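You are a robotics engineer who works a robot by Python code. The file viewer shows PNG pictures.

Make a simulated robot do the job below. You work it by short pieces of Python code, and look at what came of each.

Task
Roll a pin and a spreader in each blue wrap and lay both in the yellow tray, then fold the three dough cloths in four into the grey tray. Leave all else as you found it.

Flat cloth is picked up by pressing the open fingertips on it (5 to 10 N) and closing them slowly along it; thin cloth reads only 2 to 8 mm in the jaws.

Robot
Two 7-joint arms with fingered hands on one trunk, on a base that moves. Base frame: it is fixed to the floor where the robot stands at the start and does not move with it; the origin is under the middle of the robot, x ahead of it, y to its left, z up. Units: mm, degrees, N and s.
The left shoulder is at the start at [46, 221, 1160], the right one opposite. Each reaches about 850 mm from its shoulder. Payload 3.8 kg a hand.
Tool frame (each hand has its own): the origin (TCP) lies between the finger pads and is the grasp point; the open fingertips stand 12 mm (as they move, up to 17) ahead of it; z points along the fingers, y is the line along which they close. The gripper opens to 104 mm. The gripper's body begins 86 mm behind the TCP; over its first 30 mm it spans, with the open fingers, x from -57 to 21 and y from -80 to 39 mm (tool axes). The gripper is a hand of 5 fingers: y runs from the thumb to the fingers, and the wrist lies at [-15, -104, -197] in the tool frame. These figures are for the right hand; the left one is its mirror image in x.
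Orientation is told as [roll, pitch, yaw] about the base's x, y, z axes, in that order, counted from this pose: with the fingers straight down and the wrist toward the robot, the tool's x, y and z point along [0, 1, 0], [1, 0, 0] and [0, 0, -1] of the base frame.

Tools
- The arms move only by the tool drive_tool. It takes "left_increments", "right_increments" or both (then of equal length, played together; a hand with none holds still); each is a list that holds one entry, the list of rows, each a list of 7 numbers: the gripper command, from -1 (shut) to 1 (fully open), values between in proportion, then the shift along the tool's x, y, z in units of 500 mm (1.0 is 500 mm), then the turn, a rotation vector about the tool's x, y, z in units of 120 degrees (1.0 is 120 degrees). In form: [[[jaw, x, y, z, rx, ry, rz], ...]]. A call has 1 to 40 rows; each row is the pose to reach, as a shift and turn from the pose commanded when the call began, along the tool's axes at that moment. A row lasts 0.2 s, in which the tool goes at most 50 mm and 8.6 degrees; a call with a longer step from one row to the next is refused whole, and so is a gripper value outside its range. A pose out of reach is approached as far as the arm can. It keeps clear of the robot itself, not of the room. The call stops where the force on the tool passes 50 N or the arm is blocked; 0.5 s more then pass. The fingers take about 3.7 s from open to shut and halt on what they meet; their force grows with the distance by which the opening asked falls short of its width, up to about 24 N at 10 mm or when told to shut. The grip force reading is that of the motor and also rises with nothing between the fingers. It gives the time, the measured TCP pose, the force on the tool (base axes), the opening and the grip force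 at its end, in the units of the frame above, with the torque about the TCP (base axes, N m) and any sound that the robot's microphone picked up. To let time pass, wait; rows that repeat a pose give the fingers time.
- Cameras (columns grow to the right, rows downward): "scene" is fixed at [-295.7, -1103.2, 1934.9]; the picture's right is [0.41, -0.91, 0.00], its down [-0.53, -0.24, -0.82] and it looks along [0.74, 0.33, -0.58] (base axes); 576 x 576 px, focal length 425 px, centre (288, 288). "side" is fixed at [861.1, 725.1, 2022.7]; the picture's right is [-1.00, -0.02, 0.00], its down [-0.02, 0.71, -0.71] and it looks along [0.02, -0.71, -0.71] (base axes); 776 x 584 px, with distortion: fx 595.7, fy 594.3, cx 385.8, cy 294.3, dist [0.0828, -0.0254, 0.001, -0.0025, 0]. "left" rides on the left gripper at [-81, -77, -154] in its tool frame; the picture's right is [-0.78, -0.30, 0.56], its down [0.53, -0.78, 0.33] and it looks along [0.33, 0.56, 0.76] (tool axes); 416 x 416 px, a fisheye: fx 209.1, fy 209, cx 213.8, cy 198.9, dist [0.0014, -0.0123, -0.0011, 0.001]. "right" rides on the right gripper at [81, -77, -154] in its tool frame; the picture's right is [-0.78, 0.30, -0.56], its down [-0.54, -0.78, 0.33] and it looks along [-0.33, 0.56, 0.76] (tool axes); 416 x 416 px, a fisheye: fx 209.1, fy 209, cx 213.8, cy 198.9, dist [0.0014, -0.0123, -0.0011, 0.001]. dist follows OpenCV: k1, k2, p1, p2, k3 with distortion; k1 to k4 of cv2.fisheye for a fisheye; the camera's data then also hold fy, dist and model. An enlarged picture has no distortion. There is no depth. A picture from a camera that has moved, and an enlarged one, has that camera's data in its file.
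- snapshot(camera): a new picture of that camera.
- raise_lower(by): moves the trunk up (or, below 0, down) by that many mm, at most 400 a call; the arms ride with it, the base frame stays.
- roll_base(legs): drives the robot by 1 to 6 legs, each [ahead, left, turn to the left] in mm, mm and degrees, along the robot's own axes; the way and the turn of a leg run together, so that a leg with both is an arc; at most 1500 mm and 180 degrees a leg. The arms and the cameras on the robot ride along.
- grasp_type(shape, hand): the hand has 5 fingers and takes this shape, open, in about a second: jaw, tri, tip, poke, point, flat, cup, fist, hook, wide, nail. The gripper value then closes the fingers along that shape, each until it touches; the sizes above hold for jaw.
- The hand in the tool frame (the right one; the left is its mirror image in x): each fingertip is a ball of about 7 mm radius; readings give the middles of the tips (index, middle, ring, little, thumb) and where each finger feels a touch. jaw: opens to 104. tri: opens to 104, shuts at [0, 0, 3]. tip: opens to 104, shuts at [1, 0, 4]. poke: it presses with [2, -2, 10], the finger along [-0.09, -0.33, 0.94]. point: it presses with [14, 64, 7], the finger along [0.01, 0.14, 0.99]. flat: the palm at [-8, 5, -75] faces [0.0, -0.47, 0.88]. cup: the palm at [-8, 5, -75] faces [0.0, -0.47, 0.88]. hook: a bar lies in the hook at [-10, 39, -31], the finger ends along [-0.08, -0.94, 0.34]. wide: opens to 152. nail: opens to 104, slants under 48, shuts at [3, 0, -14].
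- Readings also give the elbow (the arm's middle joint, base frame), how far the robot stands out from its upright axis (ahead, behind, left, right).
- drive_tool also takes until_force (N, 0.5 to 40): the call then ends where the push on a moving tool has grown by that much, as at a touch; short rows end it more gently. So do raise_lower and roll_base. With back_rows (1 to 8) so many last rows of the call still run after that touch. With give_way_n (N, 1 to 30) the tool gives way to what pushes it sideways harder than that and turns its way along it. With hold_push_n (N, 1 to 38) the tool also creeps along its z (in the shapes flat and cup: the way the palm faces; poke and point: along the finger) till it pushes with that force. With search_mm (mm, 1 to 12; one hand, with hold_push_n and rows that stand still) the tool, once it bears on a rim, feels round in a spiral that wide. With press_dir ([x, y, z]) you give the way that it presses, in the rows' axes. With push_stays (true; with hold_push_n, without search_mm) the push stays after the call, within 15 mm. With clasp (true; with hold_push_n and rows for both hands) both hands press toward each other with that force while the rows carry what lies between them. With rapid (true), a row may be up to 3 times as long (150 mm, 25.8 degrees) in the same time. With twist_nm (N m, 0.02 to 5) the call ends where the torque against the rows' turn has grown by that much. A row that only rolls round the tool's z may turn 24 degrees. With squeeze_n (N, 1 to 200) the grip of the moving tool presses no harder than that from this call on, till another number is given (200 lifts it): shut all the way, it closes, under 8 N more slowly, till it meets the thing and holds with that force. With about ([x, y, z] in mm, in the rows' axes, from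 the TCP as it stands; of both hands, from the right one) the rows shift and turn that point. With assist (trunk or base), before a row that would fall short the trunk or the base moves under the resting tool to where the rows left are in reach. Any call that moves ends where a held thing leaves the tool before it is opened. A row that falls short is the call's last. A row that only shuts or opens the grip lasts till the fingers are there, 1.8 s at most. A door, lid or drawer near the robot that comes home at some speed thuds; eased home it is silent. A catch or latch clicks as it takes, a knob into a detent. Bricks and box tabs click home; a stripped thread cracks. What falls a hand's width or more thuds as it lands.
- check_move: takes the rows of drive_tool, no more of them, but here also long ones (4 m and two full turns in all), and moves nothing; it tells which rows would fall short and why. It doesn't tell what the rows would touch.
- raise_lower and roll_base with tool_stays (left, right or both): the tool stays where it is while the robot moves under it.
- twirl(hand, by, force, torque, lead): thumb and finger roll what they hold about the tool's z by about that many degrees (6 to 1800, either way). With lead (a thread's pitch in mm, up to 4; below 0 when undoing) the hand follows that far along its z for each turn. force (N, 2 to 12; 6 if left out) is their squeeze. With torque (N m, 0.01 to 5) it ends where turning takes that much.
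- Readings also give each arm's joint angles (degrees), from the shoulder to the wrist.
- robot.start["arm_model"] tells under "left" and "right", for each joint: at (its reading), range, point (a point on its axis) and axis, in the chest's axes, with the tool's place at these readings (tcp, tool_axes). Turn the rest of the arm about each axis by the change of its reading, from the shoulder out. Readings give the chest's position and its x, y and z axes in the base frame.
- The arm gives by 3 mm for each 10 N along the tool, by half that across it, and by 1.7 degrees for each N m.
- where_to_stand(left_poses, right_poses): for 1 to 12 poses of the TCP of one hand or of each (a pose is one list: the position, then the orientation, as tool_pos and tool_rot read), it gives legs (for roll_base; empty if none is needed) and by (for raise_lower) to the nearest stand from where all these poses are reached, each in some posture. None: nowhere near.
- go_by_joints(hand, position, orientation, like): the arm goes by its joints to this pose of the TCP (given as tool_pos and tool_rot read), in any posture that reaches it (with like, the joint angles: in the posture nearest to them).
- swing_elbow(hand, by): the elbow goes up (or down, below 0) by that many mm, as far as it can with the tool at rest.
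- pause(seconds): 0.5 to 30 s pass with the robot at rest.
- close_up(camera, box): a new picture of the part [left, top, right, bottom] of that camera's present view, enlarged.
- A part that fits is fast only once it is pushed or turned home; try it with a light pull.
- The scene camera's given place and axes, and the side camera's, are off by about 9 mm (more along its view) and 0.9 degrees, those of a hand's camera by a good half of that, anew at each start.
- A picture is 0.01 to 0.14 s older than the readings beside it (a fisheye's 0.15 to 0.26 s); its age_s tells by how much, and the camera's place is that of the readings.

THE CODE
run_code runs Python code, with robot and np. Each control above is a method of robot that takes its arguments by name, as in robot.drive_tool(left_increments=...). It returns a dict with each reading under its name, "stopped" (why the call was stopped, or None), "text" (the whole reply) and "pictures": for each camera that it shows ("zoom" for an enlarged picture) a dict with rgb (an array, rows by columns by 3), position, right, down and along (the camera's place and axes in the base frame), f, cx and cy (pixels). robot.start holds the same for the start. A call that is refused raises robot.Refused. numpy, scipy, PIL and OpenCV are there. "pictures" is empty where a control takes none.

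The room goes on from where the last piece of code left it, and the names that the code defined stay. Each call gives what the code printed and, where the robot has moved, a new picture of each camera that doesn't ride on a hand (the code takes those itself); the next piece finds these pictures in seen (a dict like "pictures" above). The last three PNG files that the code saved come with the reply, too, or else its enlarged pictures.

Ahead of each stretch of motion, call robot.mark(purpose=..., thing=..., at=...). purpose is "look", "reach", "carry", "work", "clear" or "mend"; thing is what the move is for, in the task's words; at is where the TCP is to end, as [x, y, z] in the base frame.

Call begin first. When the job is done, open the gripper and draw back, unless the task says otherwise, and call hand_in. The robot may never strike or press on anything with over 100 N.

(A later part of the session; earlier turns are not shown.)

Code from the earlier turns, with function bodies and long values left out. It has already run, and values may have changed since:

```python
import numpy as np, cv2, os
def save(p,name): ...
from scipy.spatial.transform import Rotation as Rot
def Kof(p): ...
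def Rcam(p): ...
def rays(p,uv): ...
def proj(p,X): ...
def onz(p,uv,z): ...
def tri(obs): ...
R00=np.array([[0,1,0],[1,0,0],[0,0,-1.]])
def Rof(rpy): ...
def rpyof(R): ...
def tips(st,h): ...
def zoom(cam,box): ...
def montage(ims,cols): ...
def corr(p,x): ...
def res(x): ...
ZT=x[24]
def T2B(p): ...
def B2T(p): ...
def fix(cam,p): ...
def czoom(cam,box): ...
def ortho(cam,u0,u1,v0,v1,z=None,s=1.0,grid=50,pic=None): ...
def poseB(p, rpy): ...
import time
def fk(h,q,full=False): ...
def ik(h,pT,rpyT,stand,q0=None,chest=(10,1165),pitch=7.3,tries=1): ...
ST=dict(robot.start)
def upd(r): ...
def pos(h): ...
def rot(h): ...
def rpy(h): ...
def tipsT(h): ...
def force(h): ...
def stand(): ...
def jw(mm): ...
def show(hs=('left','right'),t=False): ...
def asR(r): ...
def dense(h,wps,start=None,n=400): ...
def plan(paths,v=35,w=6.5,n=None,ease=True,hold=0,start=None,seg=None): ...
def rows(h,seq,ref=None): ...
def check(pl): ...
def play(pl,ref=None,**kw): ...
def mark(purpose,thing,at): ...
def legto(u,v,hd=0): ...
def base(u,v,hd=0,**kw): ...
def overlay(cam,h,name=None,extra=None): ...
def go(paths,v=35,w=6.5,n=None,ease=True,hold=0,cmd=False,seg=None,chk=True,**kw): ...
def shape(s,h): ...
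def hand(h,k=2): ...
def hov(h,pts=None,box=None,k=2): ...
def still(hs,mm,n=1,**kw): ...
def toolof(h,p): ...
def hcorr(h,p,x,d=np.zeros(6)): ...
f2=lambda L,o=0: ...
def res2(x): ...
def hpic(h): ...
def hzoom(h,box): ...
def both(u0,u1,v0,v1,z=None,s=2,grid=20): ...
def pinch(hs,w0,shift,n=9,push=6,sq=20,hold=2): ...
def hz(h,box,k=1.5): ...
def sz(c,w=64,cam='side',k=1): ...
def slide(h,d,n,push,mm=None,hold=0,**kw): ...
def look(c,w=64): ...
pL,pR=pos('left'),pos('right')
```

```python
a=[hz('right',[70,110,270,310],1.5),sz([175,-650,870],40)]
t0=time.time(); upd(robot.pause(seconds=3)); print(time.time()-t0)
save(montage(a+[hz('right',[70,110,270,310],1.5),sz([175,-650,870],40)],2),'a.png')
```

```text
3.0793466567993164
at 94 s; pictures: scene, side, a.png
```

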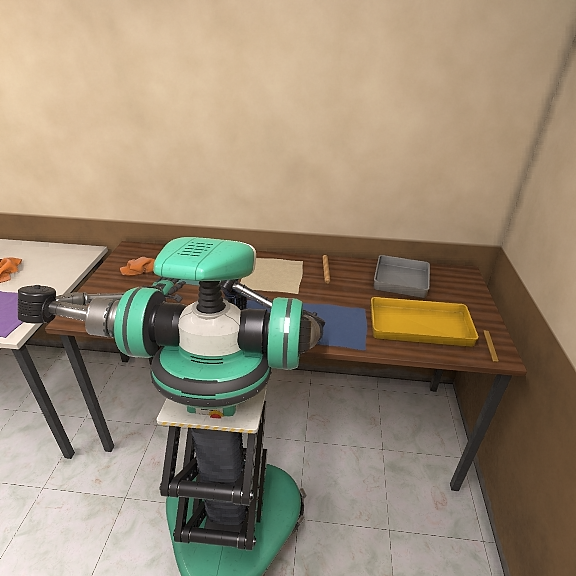

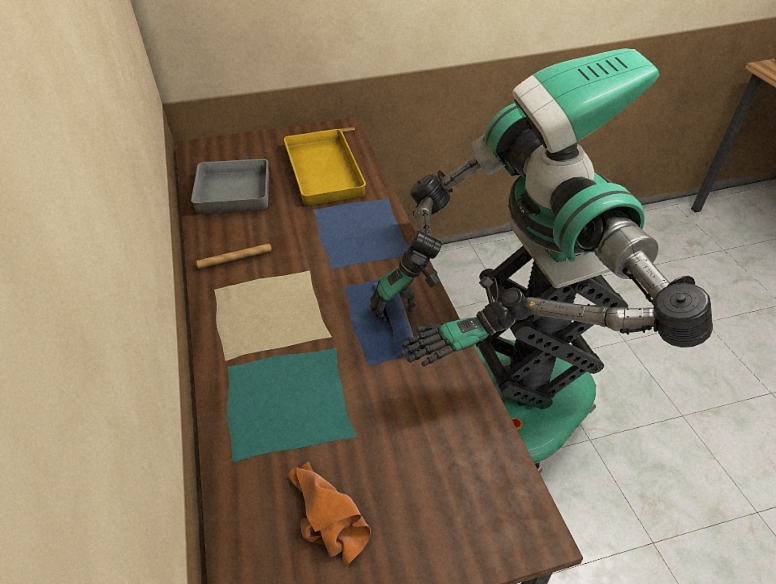

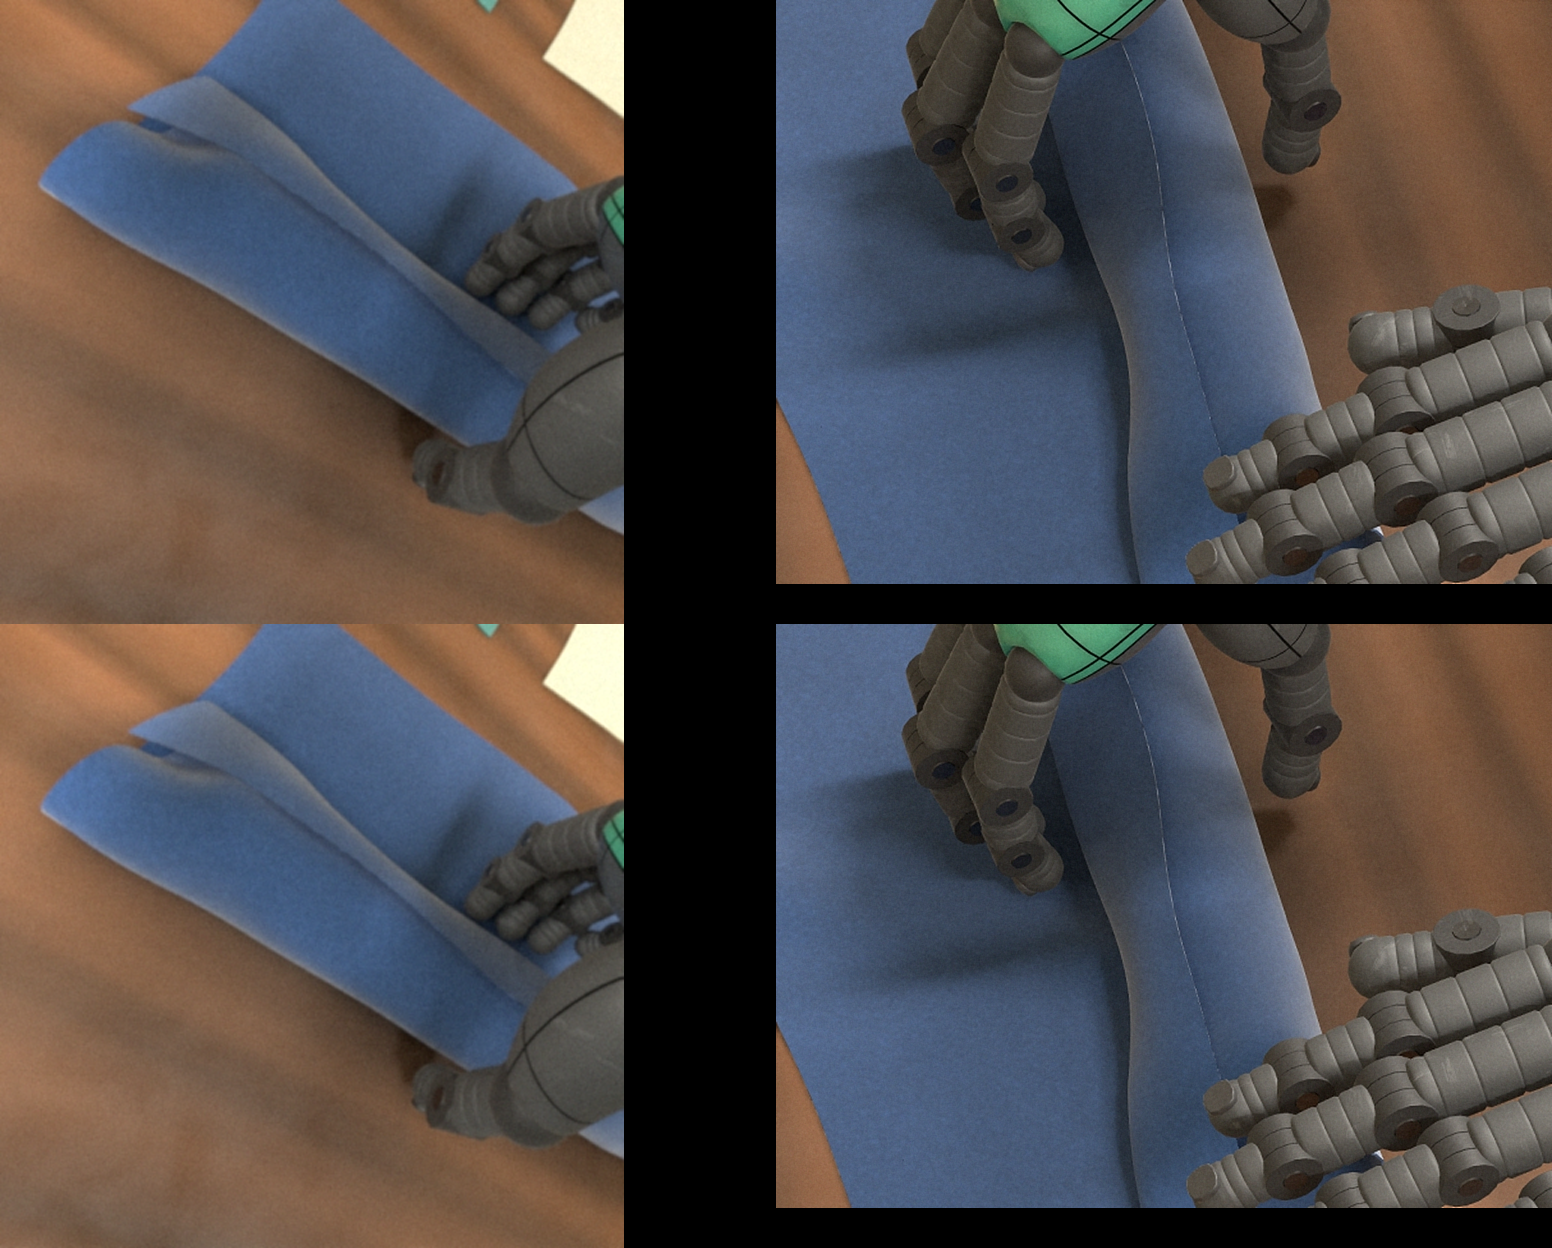

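```python
mark('work','blue wrap',[180,-702,865])
go({'right':[([181,-702,864.5],[0,9,0],42)]},n=7,ease=False,hold=1,squeeze_n=6); show(['right'],t=True)
save(montage([hz('right',[70,110,270,310],1.8),sz([175,-670,870],40),ortho('right',60,300,-900,-520,z=ZT+16,s=2,grid=20,pic=hpic('right')),ortho('left',60,300,-900,-520,z=ZT+16,s=2,grid=20,pic=hpic('left'))],2),'a.png')
```

```text
t 95.7 stopped None stand [-313.3 -762.9    0.7]
  right [ 181.1 -702.7  864.3] [-0.1  8.9 -0.4] F [0.3 0.1 0.7] w 34.3 gf 1.0 elb [  -25. -1007.   996.] q [60, 11, -64, 94, 27, -96, 64]
    tips [[204.1, -698.4, 857.3], [205.8, -713.9, 857.5], [201.2, -730.6, 861.4], [203.3, -746.1, 872.4], [155.6, -702.4, 864.9]]
   right joints allow a turn about the tool's z of: [90.0, -140.0]
at 96 s; pictures: scene, side, a.png
```

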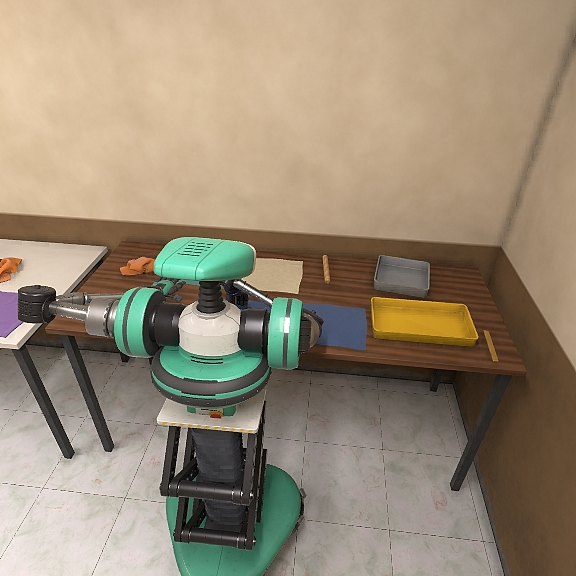

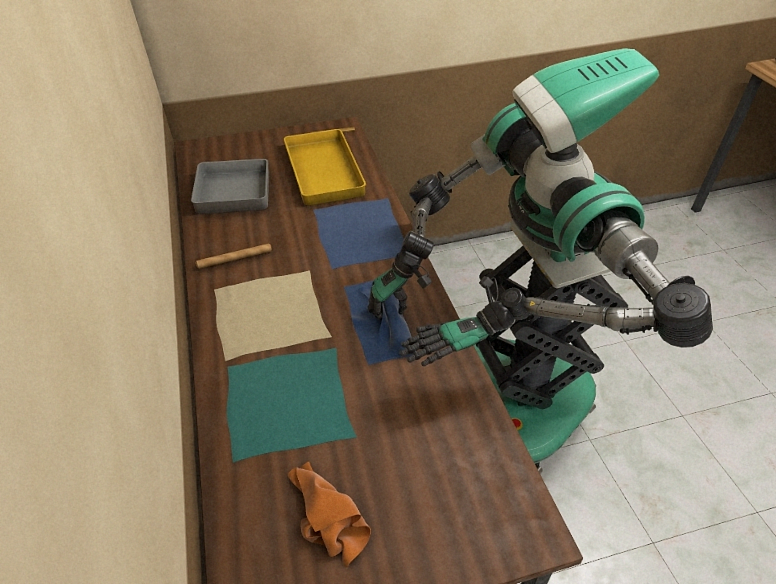

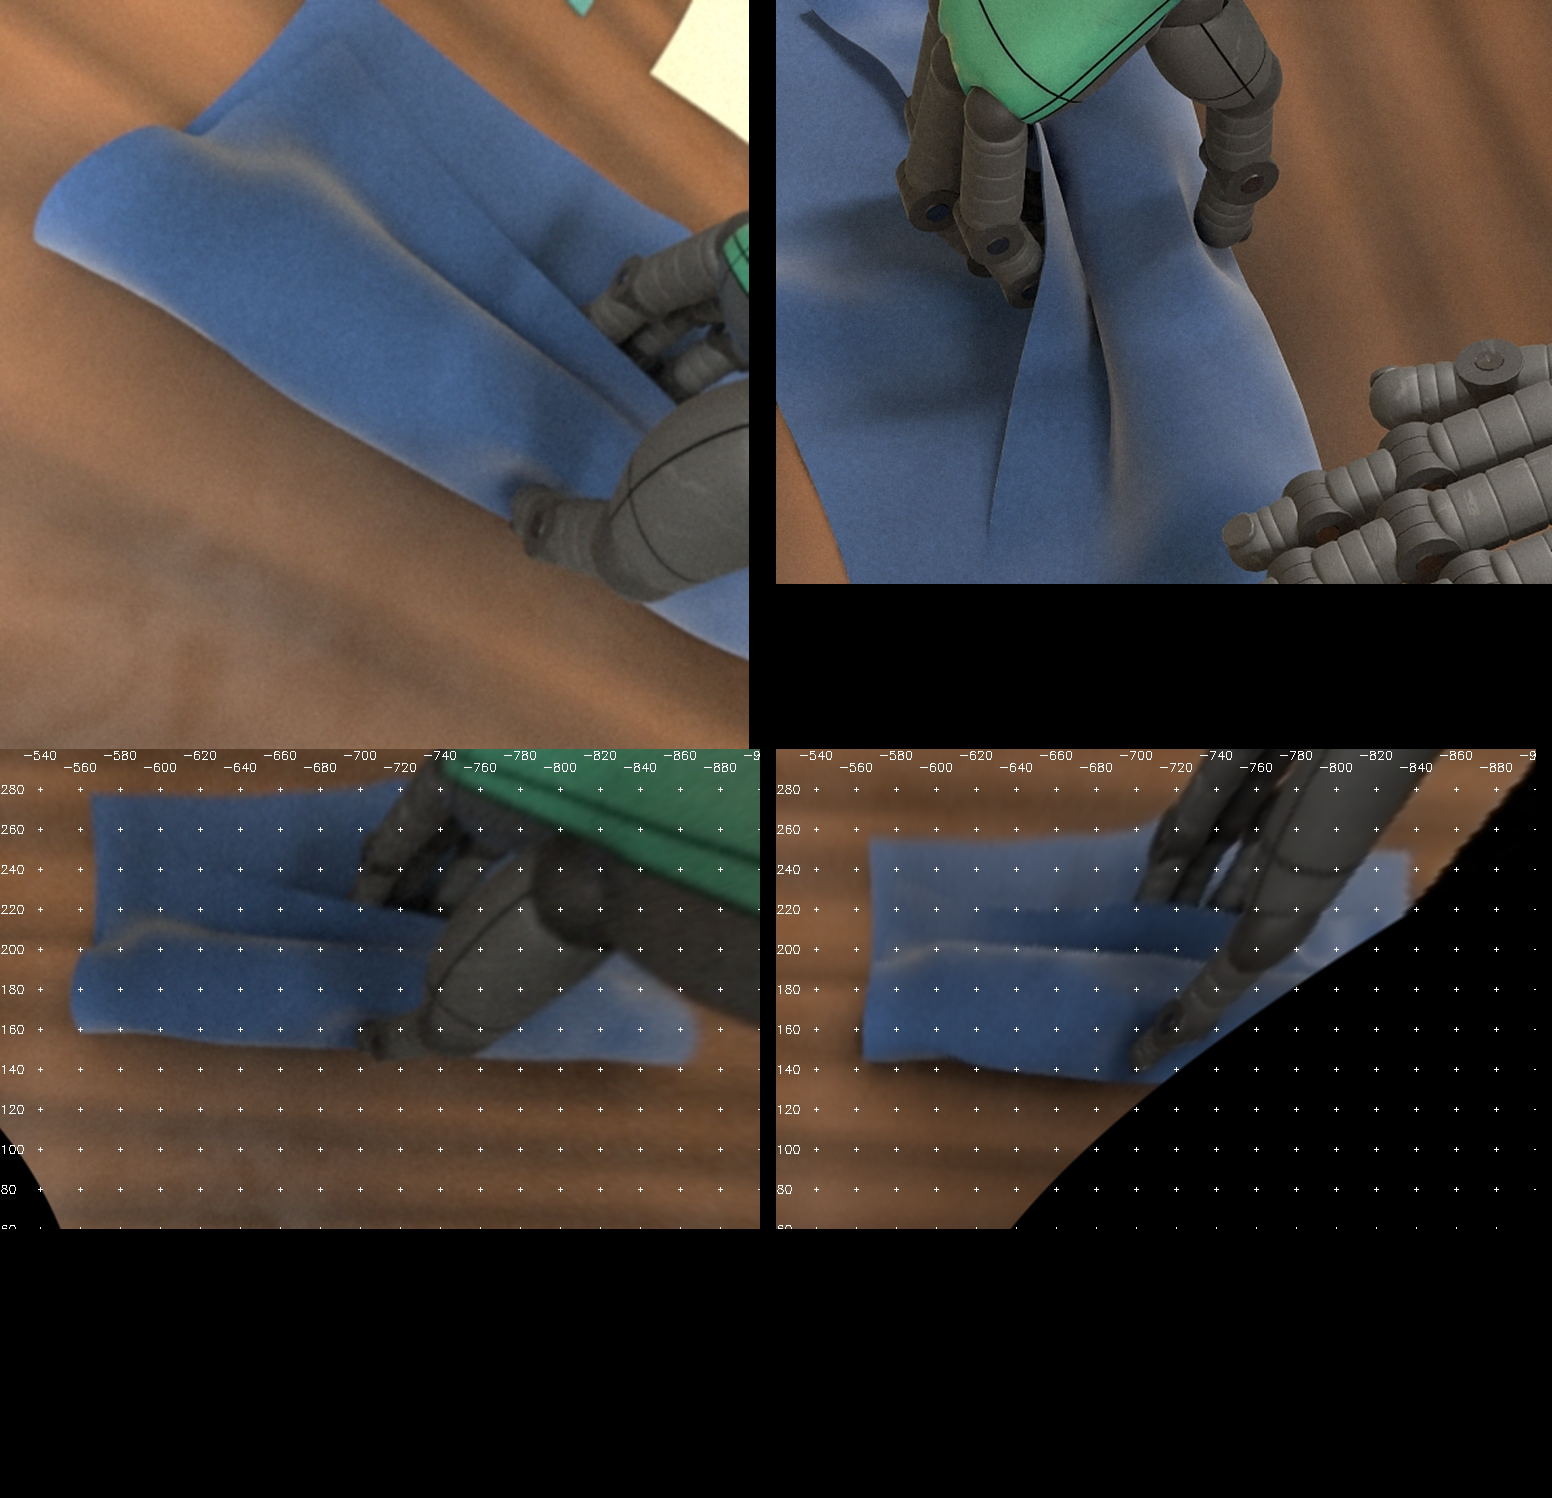

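```python
still('right',0,2,squeeze_n=8); show(['right'],t=True)
save(montage([hz('right',[70,110,270,310],1.8),sz([175,-670,870],40),ortho('right',60,300,-900,-520,z=ZT+16,s=2,grid=20,pic=hpic('right')),hz('left',[230,20,410,200],1.8)],2),'a.png')
```

```text
t 97.2 stopped None stand [-313.3 -762.9    0.7]
  right [ 181.  -702.8  864. ] [-0.1  8.9 -0.5] F [0.3 0.1 0.4] w 28.6 gf 8.3 elb [  -26. -1007.   996.] q [60, 11, -64, 94, 27, -96, 64]
    tips [[202.5, -697.7, 855.9], [201.4, -713.8, 858.1], [198.8, -731.2, 861.4], [201.2, -744.9, 873.0], [161.1, -703.0, 865.4]]
   left_mean force: [-0.15, -0.19, -0.58] | right_mean force: [0.22, 0.17, 0.62] | right_touch: [-, -, -, -, [-0.2, -12.2, 1.6]] | right joints allow a turn about the tool's z of: [90.0, -140.0]
at 98 s; pictures: scene, side, a.png
```

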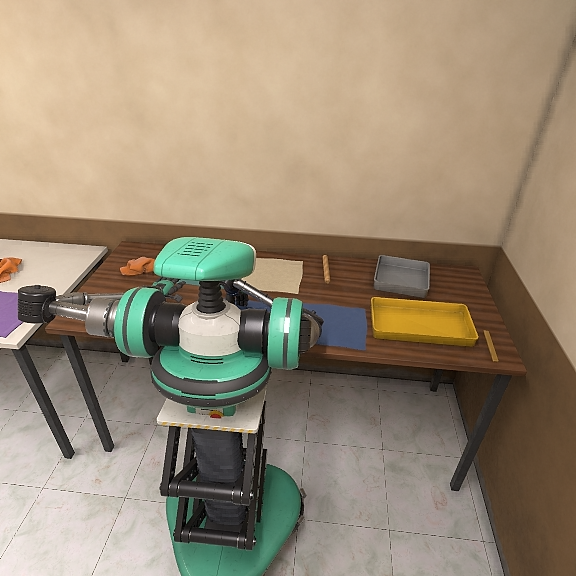

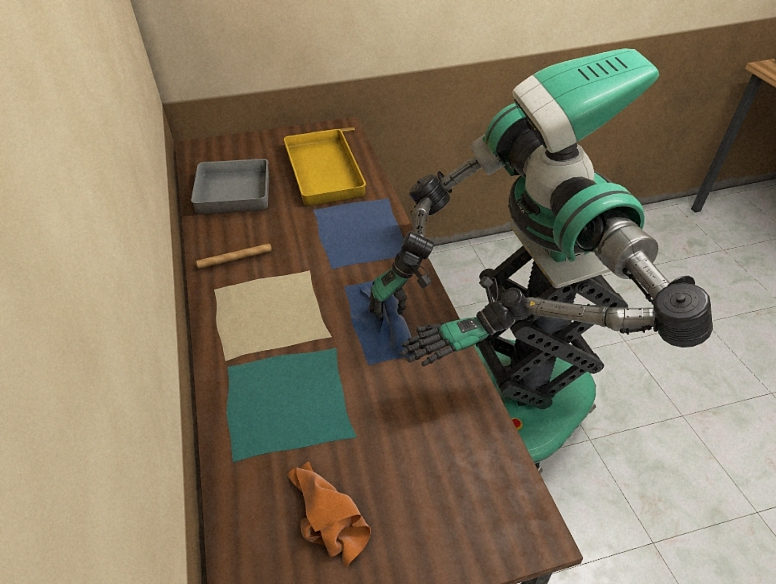

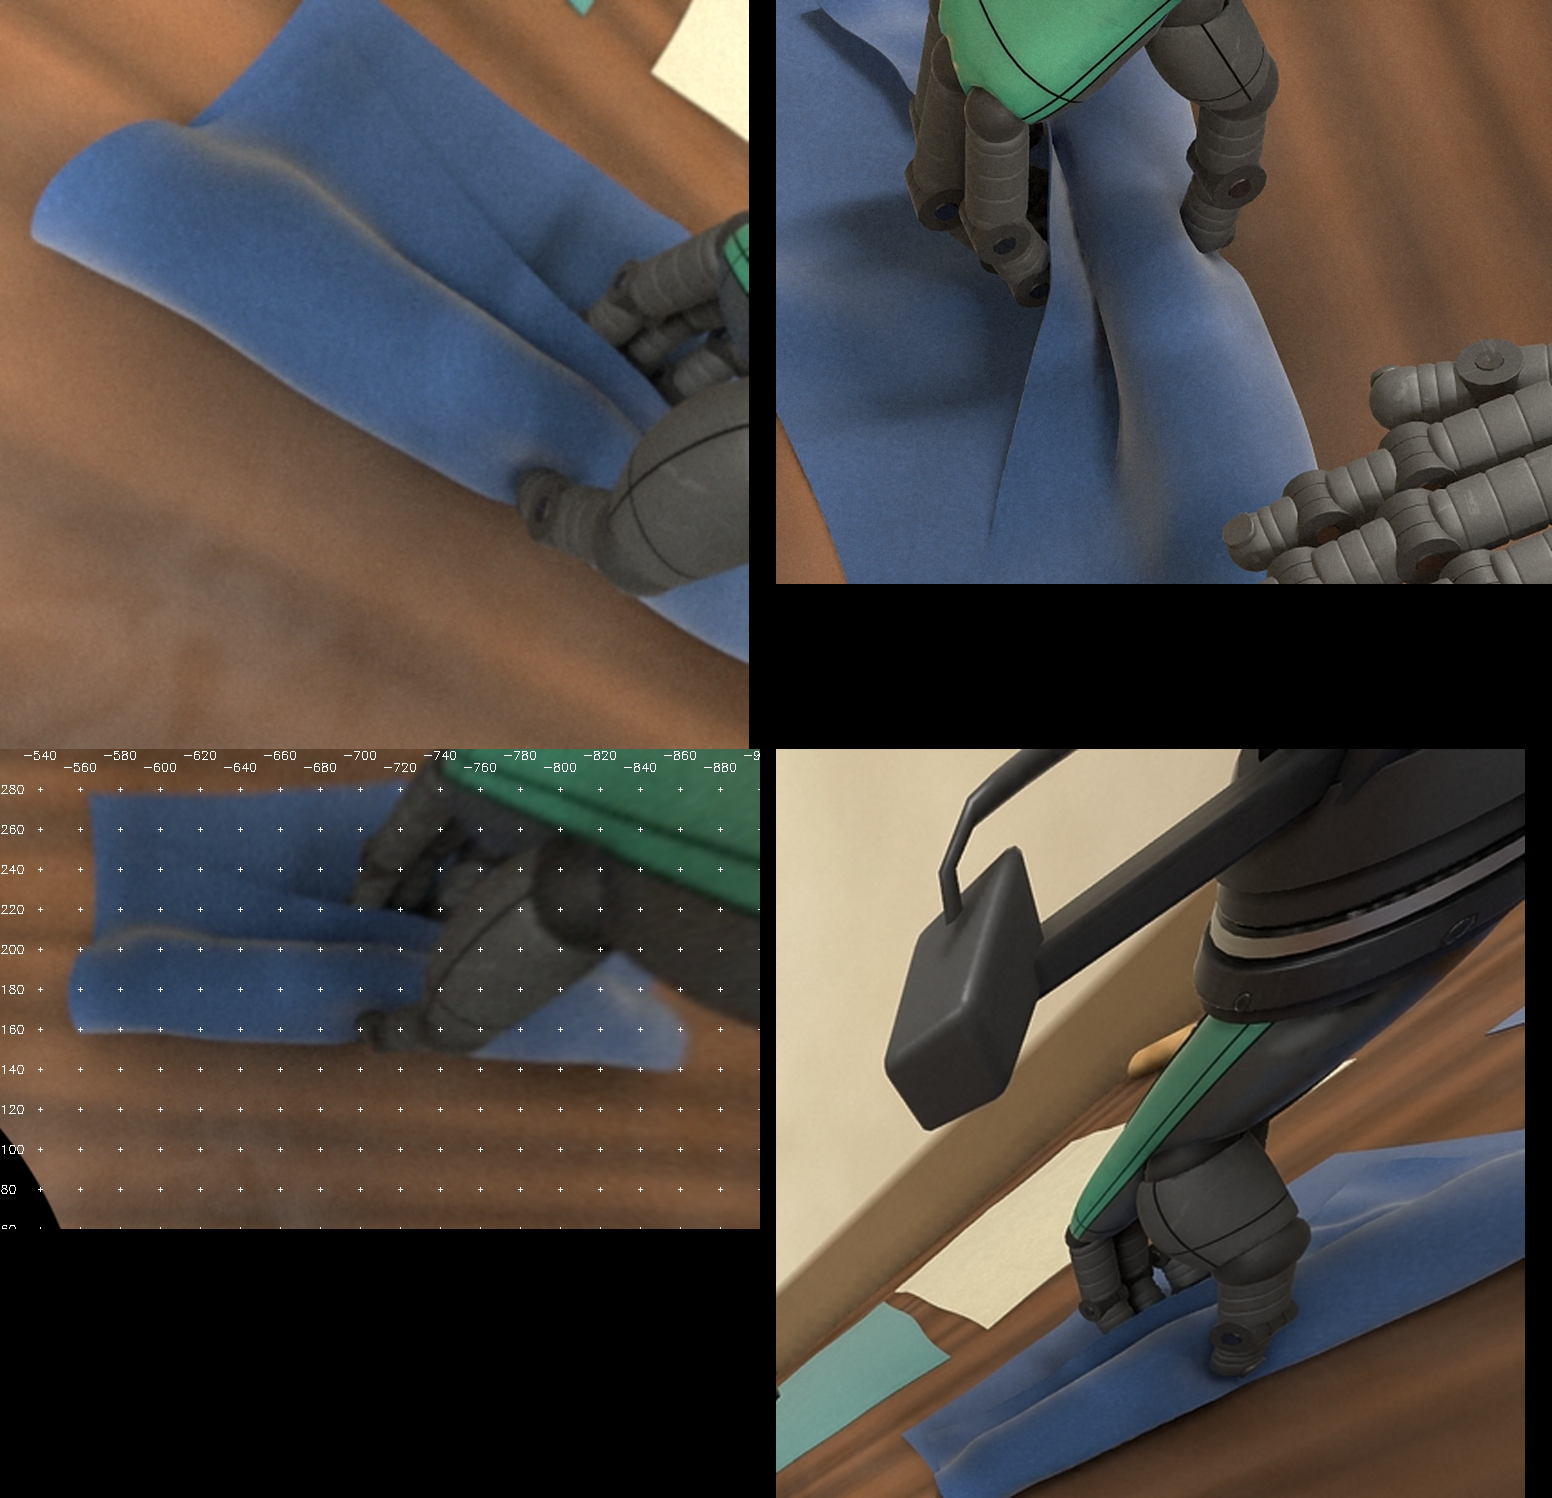

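```python
go({'right':[([183,-702.8,868.5],[0,31,-0.5])]},n=7,hold=1); show(['right'],t=True)
a=[hz('right',[70,110,270,310],1.8),sz([175,-670,870],40)]
mark('clear','blue wrap',[200,-900,930])
go({'right':[([187,-702.8,869.5],[0,24,-0.5],44)]},n=5,ease=False,hold=1)
save(montage(a+[hz('right',[70,110,270,310],1.8),sz([175,-670,870],40)],2),'a.png'); show(['right'],t=True)
```

```text
t 101.1 stopped None stand [-313.3 -762.9    0.7]
  right [ 184.  -702.1  870.6] [ 0.2 30.9  0.1] F [ 1.4 -0.1  5.6] w 27.9 gf 7.7 elb [   0. -977. 1039.] q [70, 5, -62, 72, 51, -99, 56]
    tips [[200.9, -696.9, 855.0], [199.0, -713.2, 856.9], [198.8, -729.9, 860.4], [205.1, -744.4, 871.7], [161.3, -700.7, 881.4]]
   right_touch: [-, -, -, -, [0.1, -18.8, 3.1]] | right joints allow a turn about the tool's z of: [60.0, -90.0]
t 103.9 stopped None stand [-313.3 -762.9    0.7]
  right [ 185.4 -702.4  870.4] [ 0.3 24.1 -0.5] F [-1.9 -0.5  7.4] w 44.0 gf 0.1 elb [  -4. -991. 1032.] q [69, 8, -64, 79, 46, -97, 60]
    tips [[209.0, -696.7, 856.2], [210.1, -713.6, 856.0], [212.6, -730.6, 858.1], [218.6, -745.7, 869.2], [156.6, -702.1, 879.9]]
   right joints allow a turn about the tool's z of: [60.0, -110.0]
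at 104 s; pictures: scene, side, a.png
```

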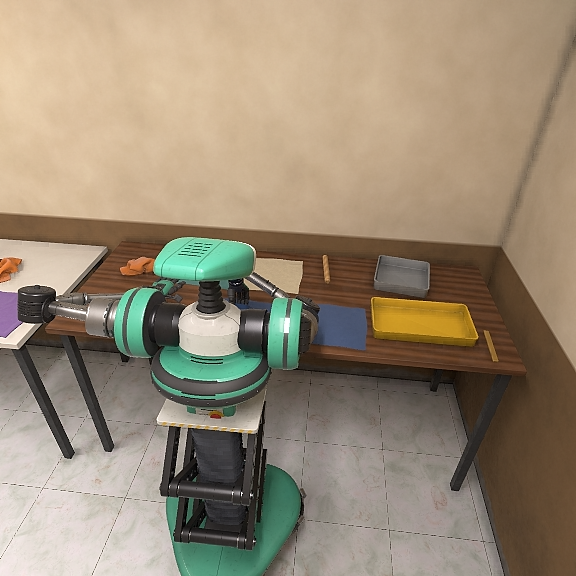

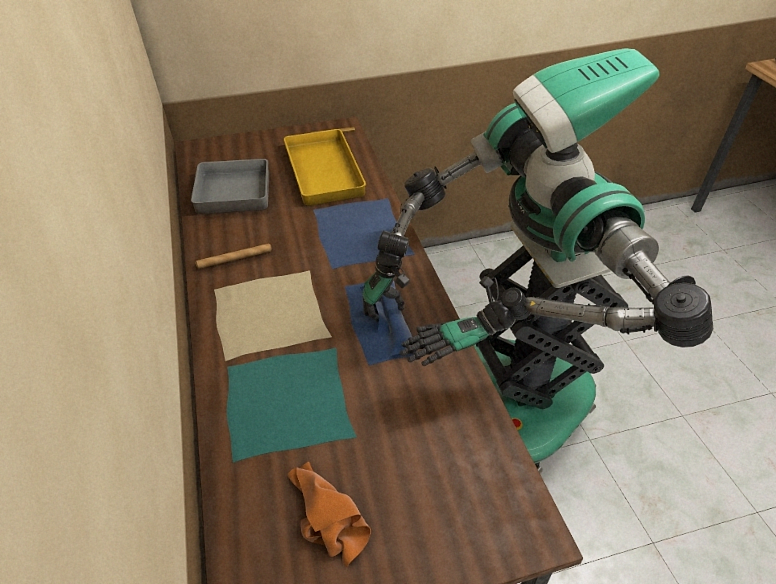

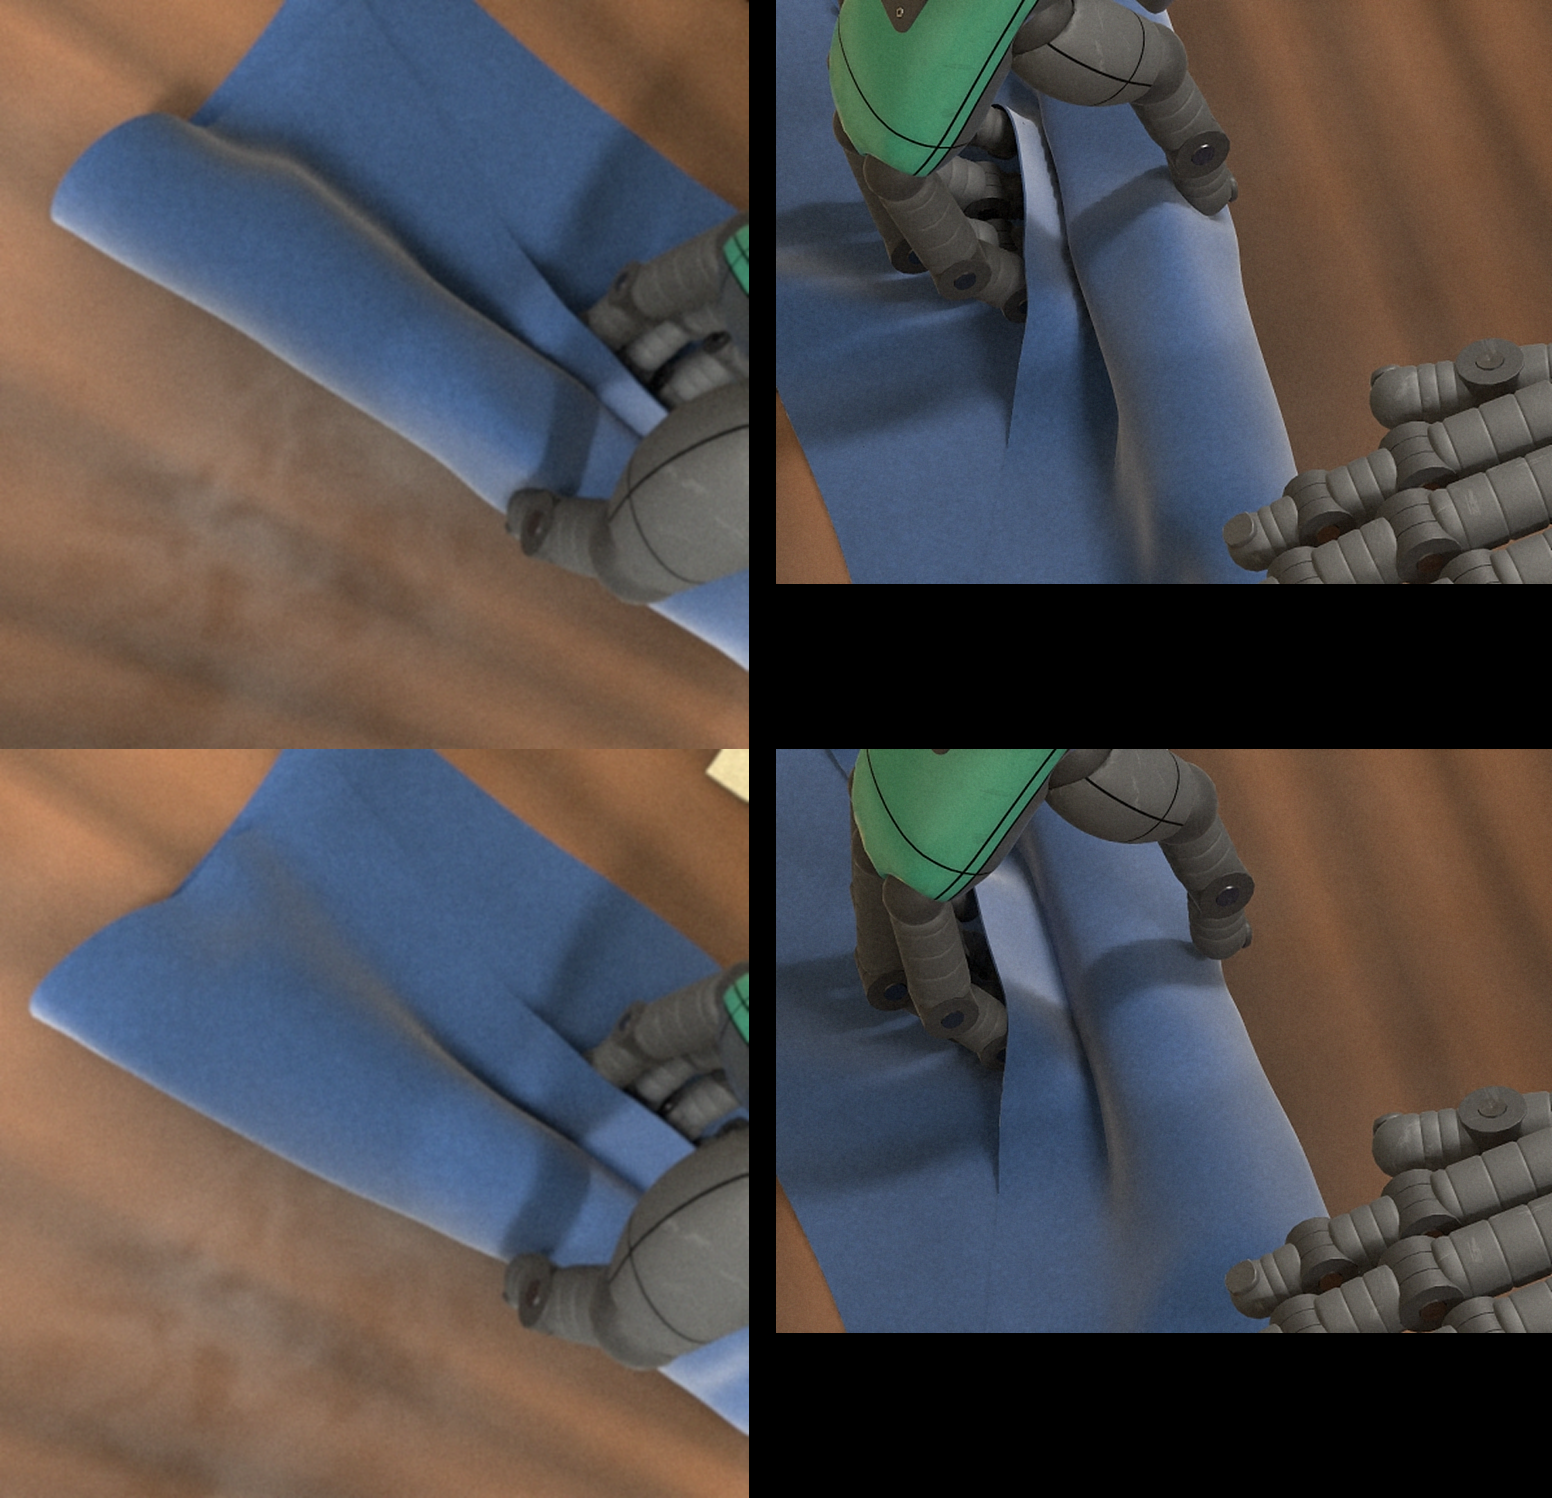

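```python
go({'right':[([194,-703,880],[0,20,0],50),([195,-720,915],[0,12,0],56),([190,-860,935],[0,0,0],60)]},v=25,seg=np.array([2,2,1]),hold=1); show(['right'])
save(montage([hz('right',[30,70,260,300],1.8),sz([175,-700,870],56),ortho('right',60,300,-900,-520,z=ZT+16,s=2,grid=20,pic=hpic('right')),ortho('left',60,300,-900,-520,z=ZT+16,s=2,grid=20,pic=hpic('left'))],2),'a.png')
save(montage([ortho('side',60,300,-900,-520,z=ZT+16,s=2,grid=20),hz('left',[200,40,400,240],1.8)],2),'b.png')
```

```text
t 106.9 stopped None stand [-313.3 -762.9    0.7]
  right [ 190.9 -860.9  933. ] [-0.2  0.2 -0.3] F [ 0.2 -0.2  0.3] w 58.5 gf 0.1 elb [  -61. -1155.  1042.] q [64, 42, -58, 118, 37, -92, 62]
   right joints allow a turn about the tool's z of: [110.0, -220.0]
at 107 s; pictures: scene, side, a.png, b.png
```

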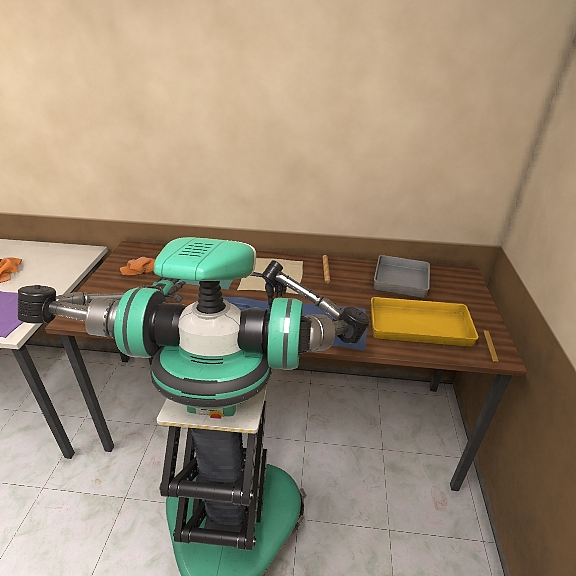

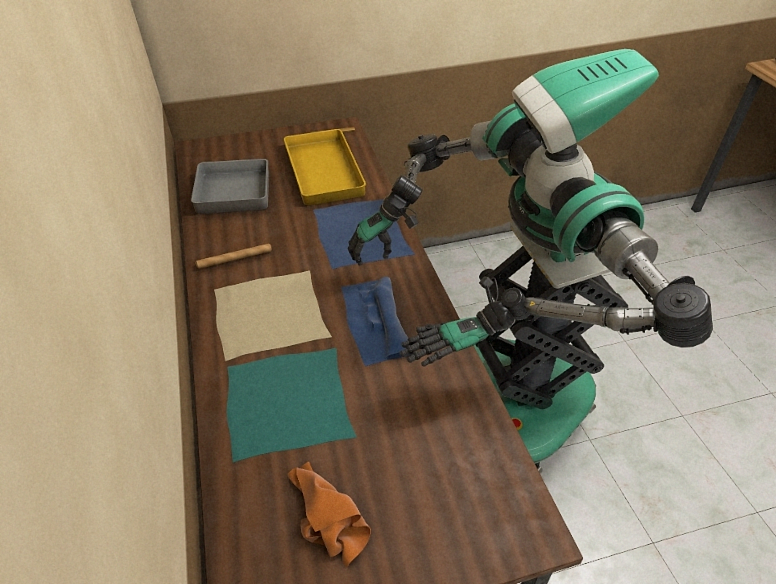

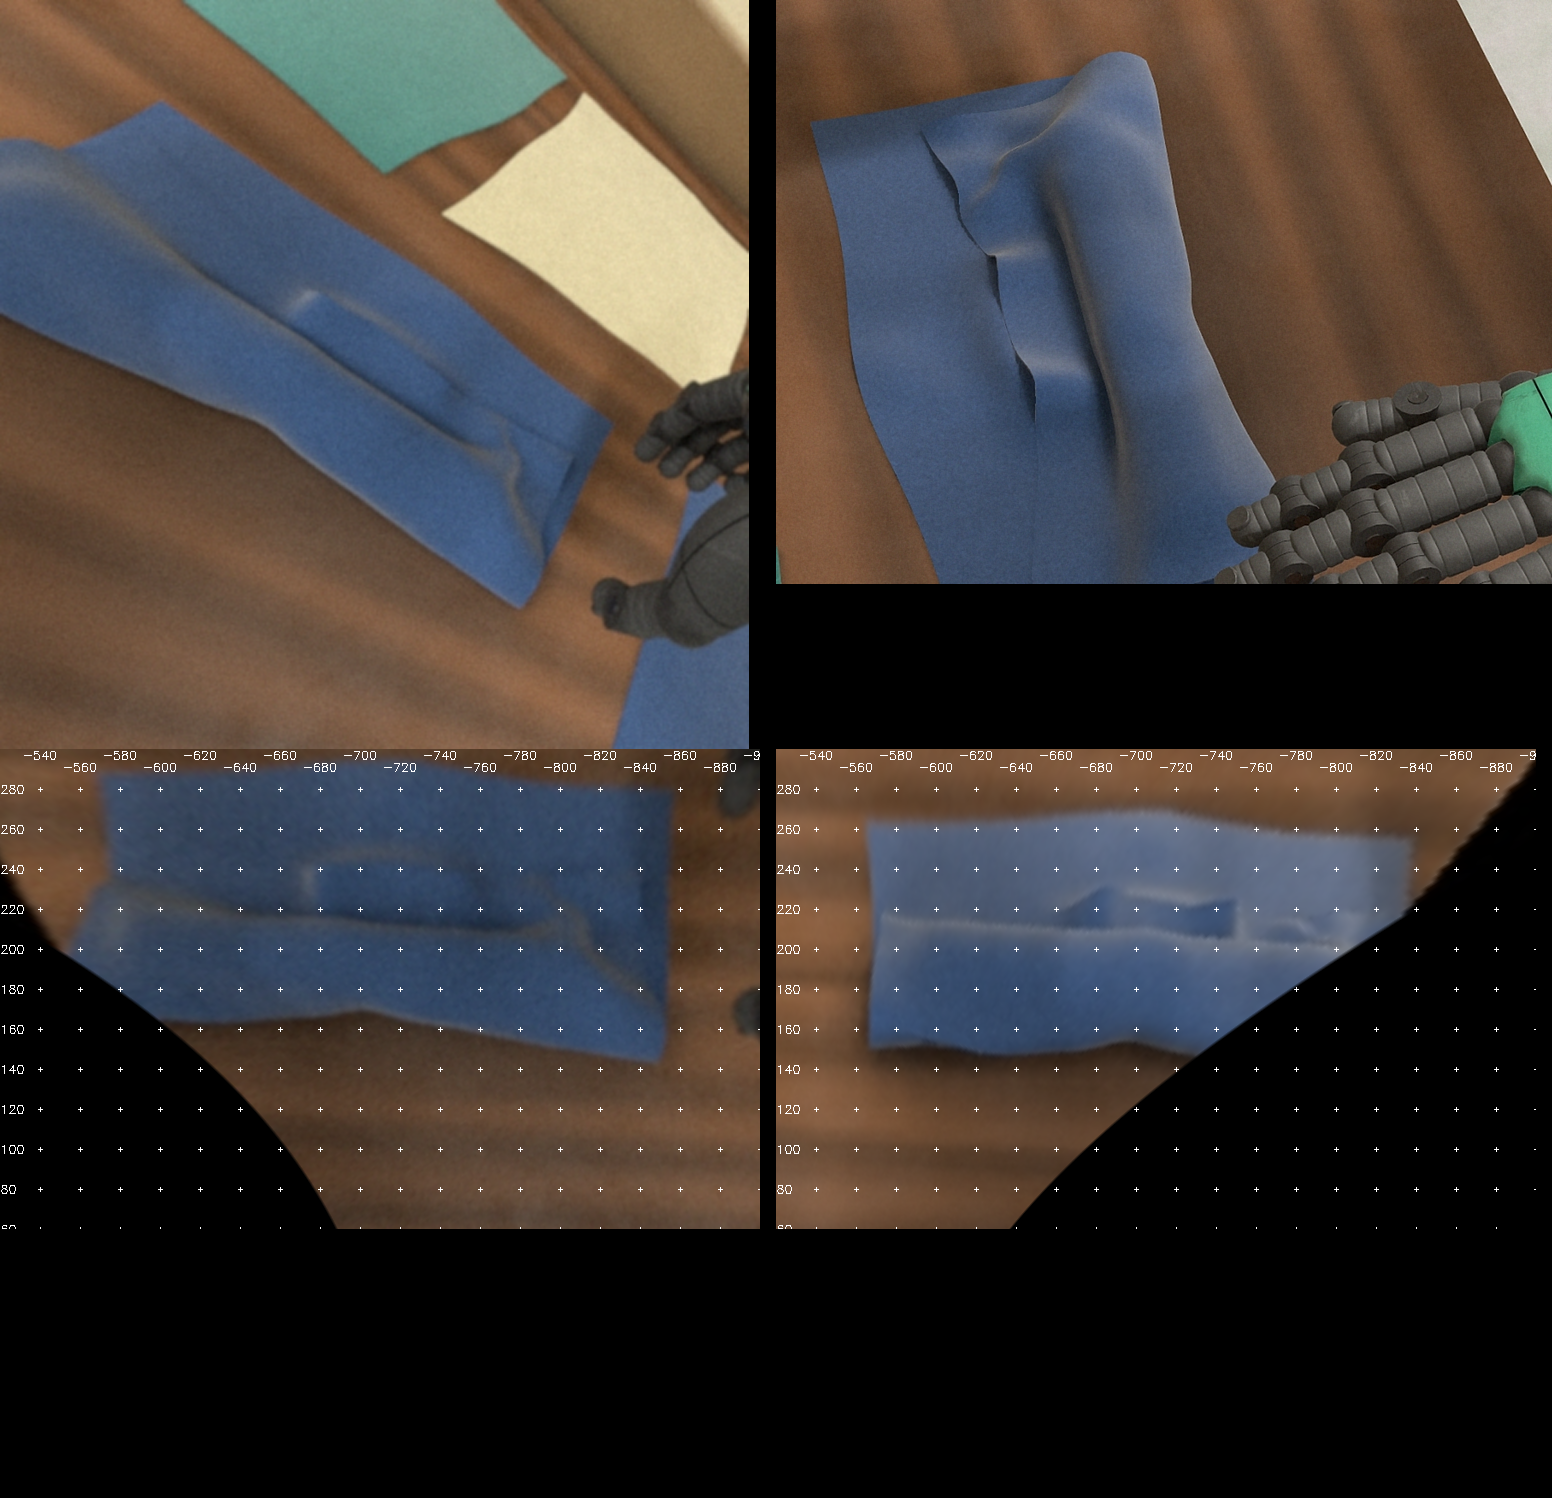

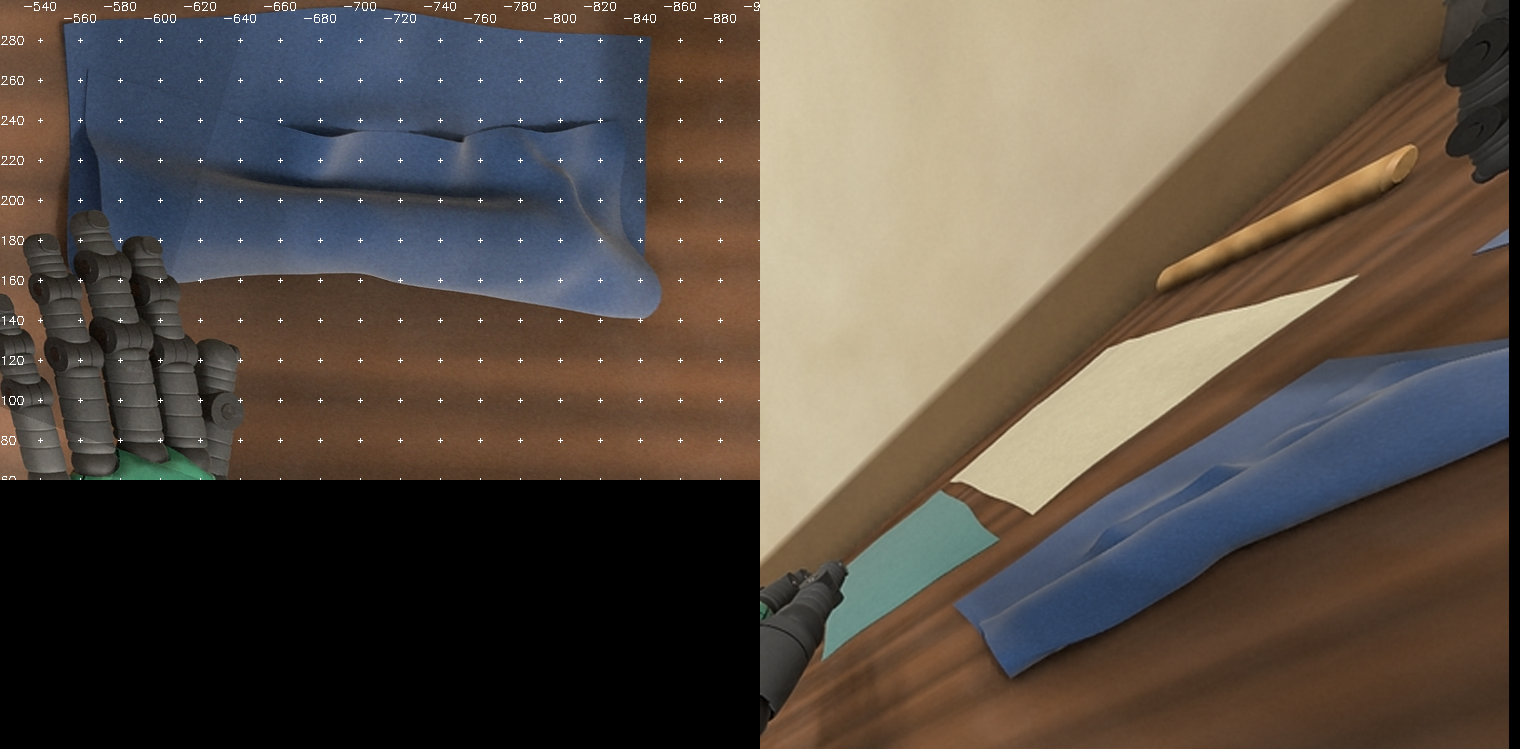

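```python
def Rflat(h,pitch=-30,roll=5,yaw=0):
    s=1 if h=='left' else -1
    return Rot.from_euler('z',yaw,degrees=True).as_matrix()@Rot.from_euler('x',s*roll,degrees=True).as_matrix()@Rot.from_euler('y',pitch,degrees=True).as_matrix()@R00
RF=Rflat('left',yaw=-3); FT_L=np.array(ST['left_fingertips'])
print((FT_L@RF.T).round(1), (RF@[8,5,-75]).round(1),(RF@[15,-104,-197]).round(1),(RF@[-81,-77,-154]).round(1))
pl={'left':[([145,-640,880],RF),([150,-712,835],RF),([150,-712,812],RF),([95,-709,812],RF),([345,-722,812],RF)]}
print(check(plan(pl)))
pl={'left':[([145,-640,880],RF),([150,-712,835],RF),([150,-712,812],RF),([95,-709,812],RF),([345,-722,812],RF)],'right':[([190,-940,935],)]*5}
print(check(plan(pl)))
```

```text
[[ 70.4 -22.2  68.8]
 [ 82.7   0.4  70.4]
 [ 73.9  23.1  72.5]
 [ 49.1  45.7  73.3]
 [ 23.  -46.7  64.4]] [-33.    3.8  67.9] [-188.1   14.5  119.5] [-148.1  -81.3   87.4]
every row is in reach
left fingertips at the last pose, as now bent (base frame): [[1110.0, -340.0, 882.0], [1114.0, -315.0, 883.0], [1100.0, -296.0, 885.0], [1069.0, -281.0, 886.0], [1072.0, -378.0, 878.0]]
every row is in reach
left fingertips at the last pose, as now bent (base frame): [[1110.0, -340.0, 882.0], [1114.0, -315.0, 883.0], [1100.0, -296.0, 885.0], [1069.0, -281.0, 886.0], [1072.0, -378.0, 878.0]]
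right fingertips at the last pose, as now bent (base frame): [[985.0, -578.0, 932.0], [990.0, -595.0, 931.0], [995.0, -611.0, 936.0], [1001.0, -625.0, 948.0], [916.0, -606.0, 933.0]]
at 107 s; pictures: scene, side
```

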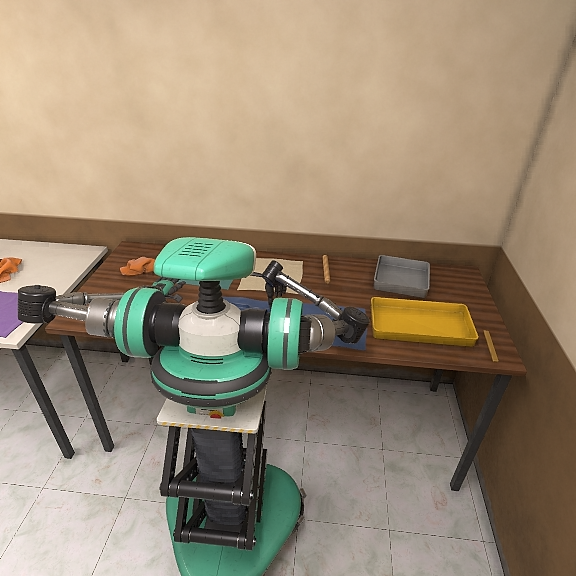

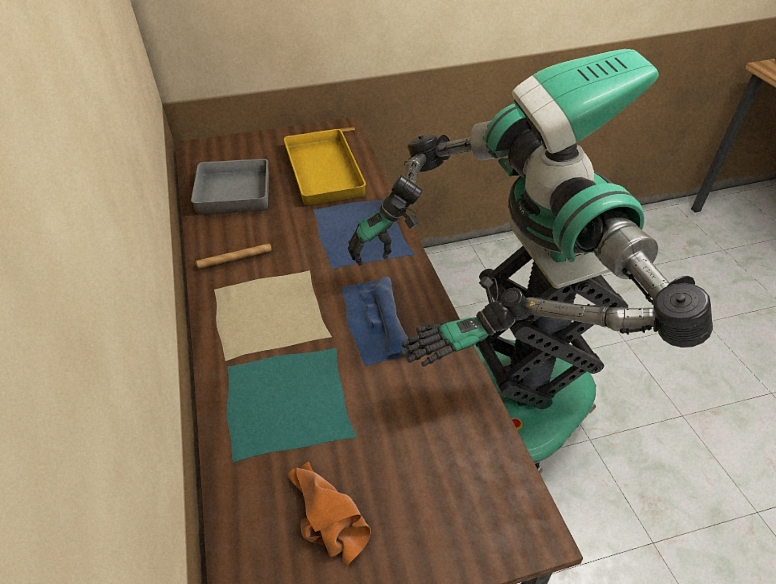

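```python
RF=Rflat('left',pitch=-31,roll=-1,yaw=-3)
mark('reach','blue wrap',[152,-708,808])
go({'left':[([145,-640,868],RF),([152,-708,822],RF)]},v=28)
go({'left':[([152,-708,798],RF)]},v=3,ease=False,until_force=2.5); show(['left'],t=True)
def rlook(c=[190,-700,870]):
    save(montage([hz('right',[30,70,260,300],1.8),sz(c,56),hz('left',[170,60,370,260],1.8),ortho('side',60,320,-900,-520,z=ZT+10,s=2,grid=20)],2),'a.png')
rlook()
```

```text
t 112.0 stopped stopped in row 8 (left hand): the force on the tool changed by as much as was asked; the commanded pose now lies on the row's line, as far along as the tool got stand [-313.3 -762.9    0.7]
  left [ 152.2 -708.1  805.4] [ -1.4 -31.   -2.3] F [-0.1 -0.4  0.4] w 0.0 gf 0.1 elb [-188. -388.  924.] q [25, 36, -62, 120, -32, -66, 76]
    tips [[221.7, -722.7, 877.0], [234.1, -700.1, 876.3], [225.3, -677.2, 875.8], [201.2, -654.4, 874.3], [174.2, -748.6, 876.1]]
   left joints allow a turn about the tool's z of: [100.0, -100.0] | stopped in row 8 (left hand): the force on the tool changed by as much as was asked; the commanded pose now lies on the row's line, as far along as the tool got
at 113 s; pictures: scene, side, a.png
```

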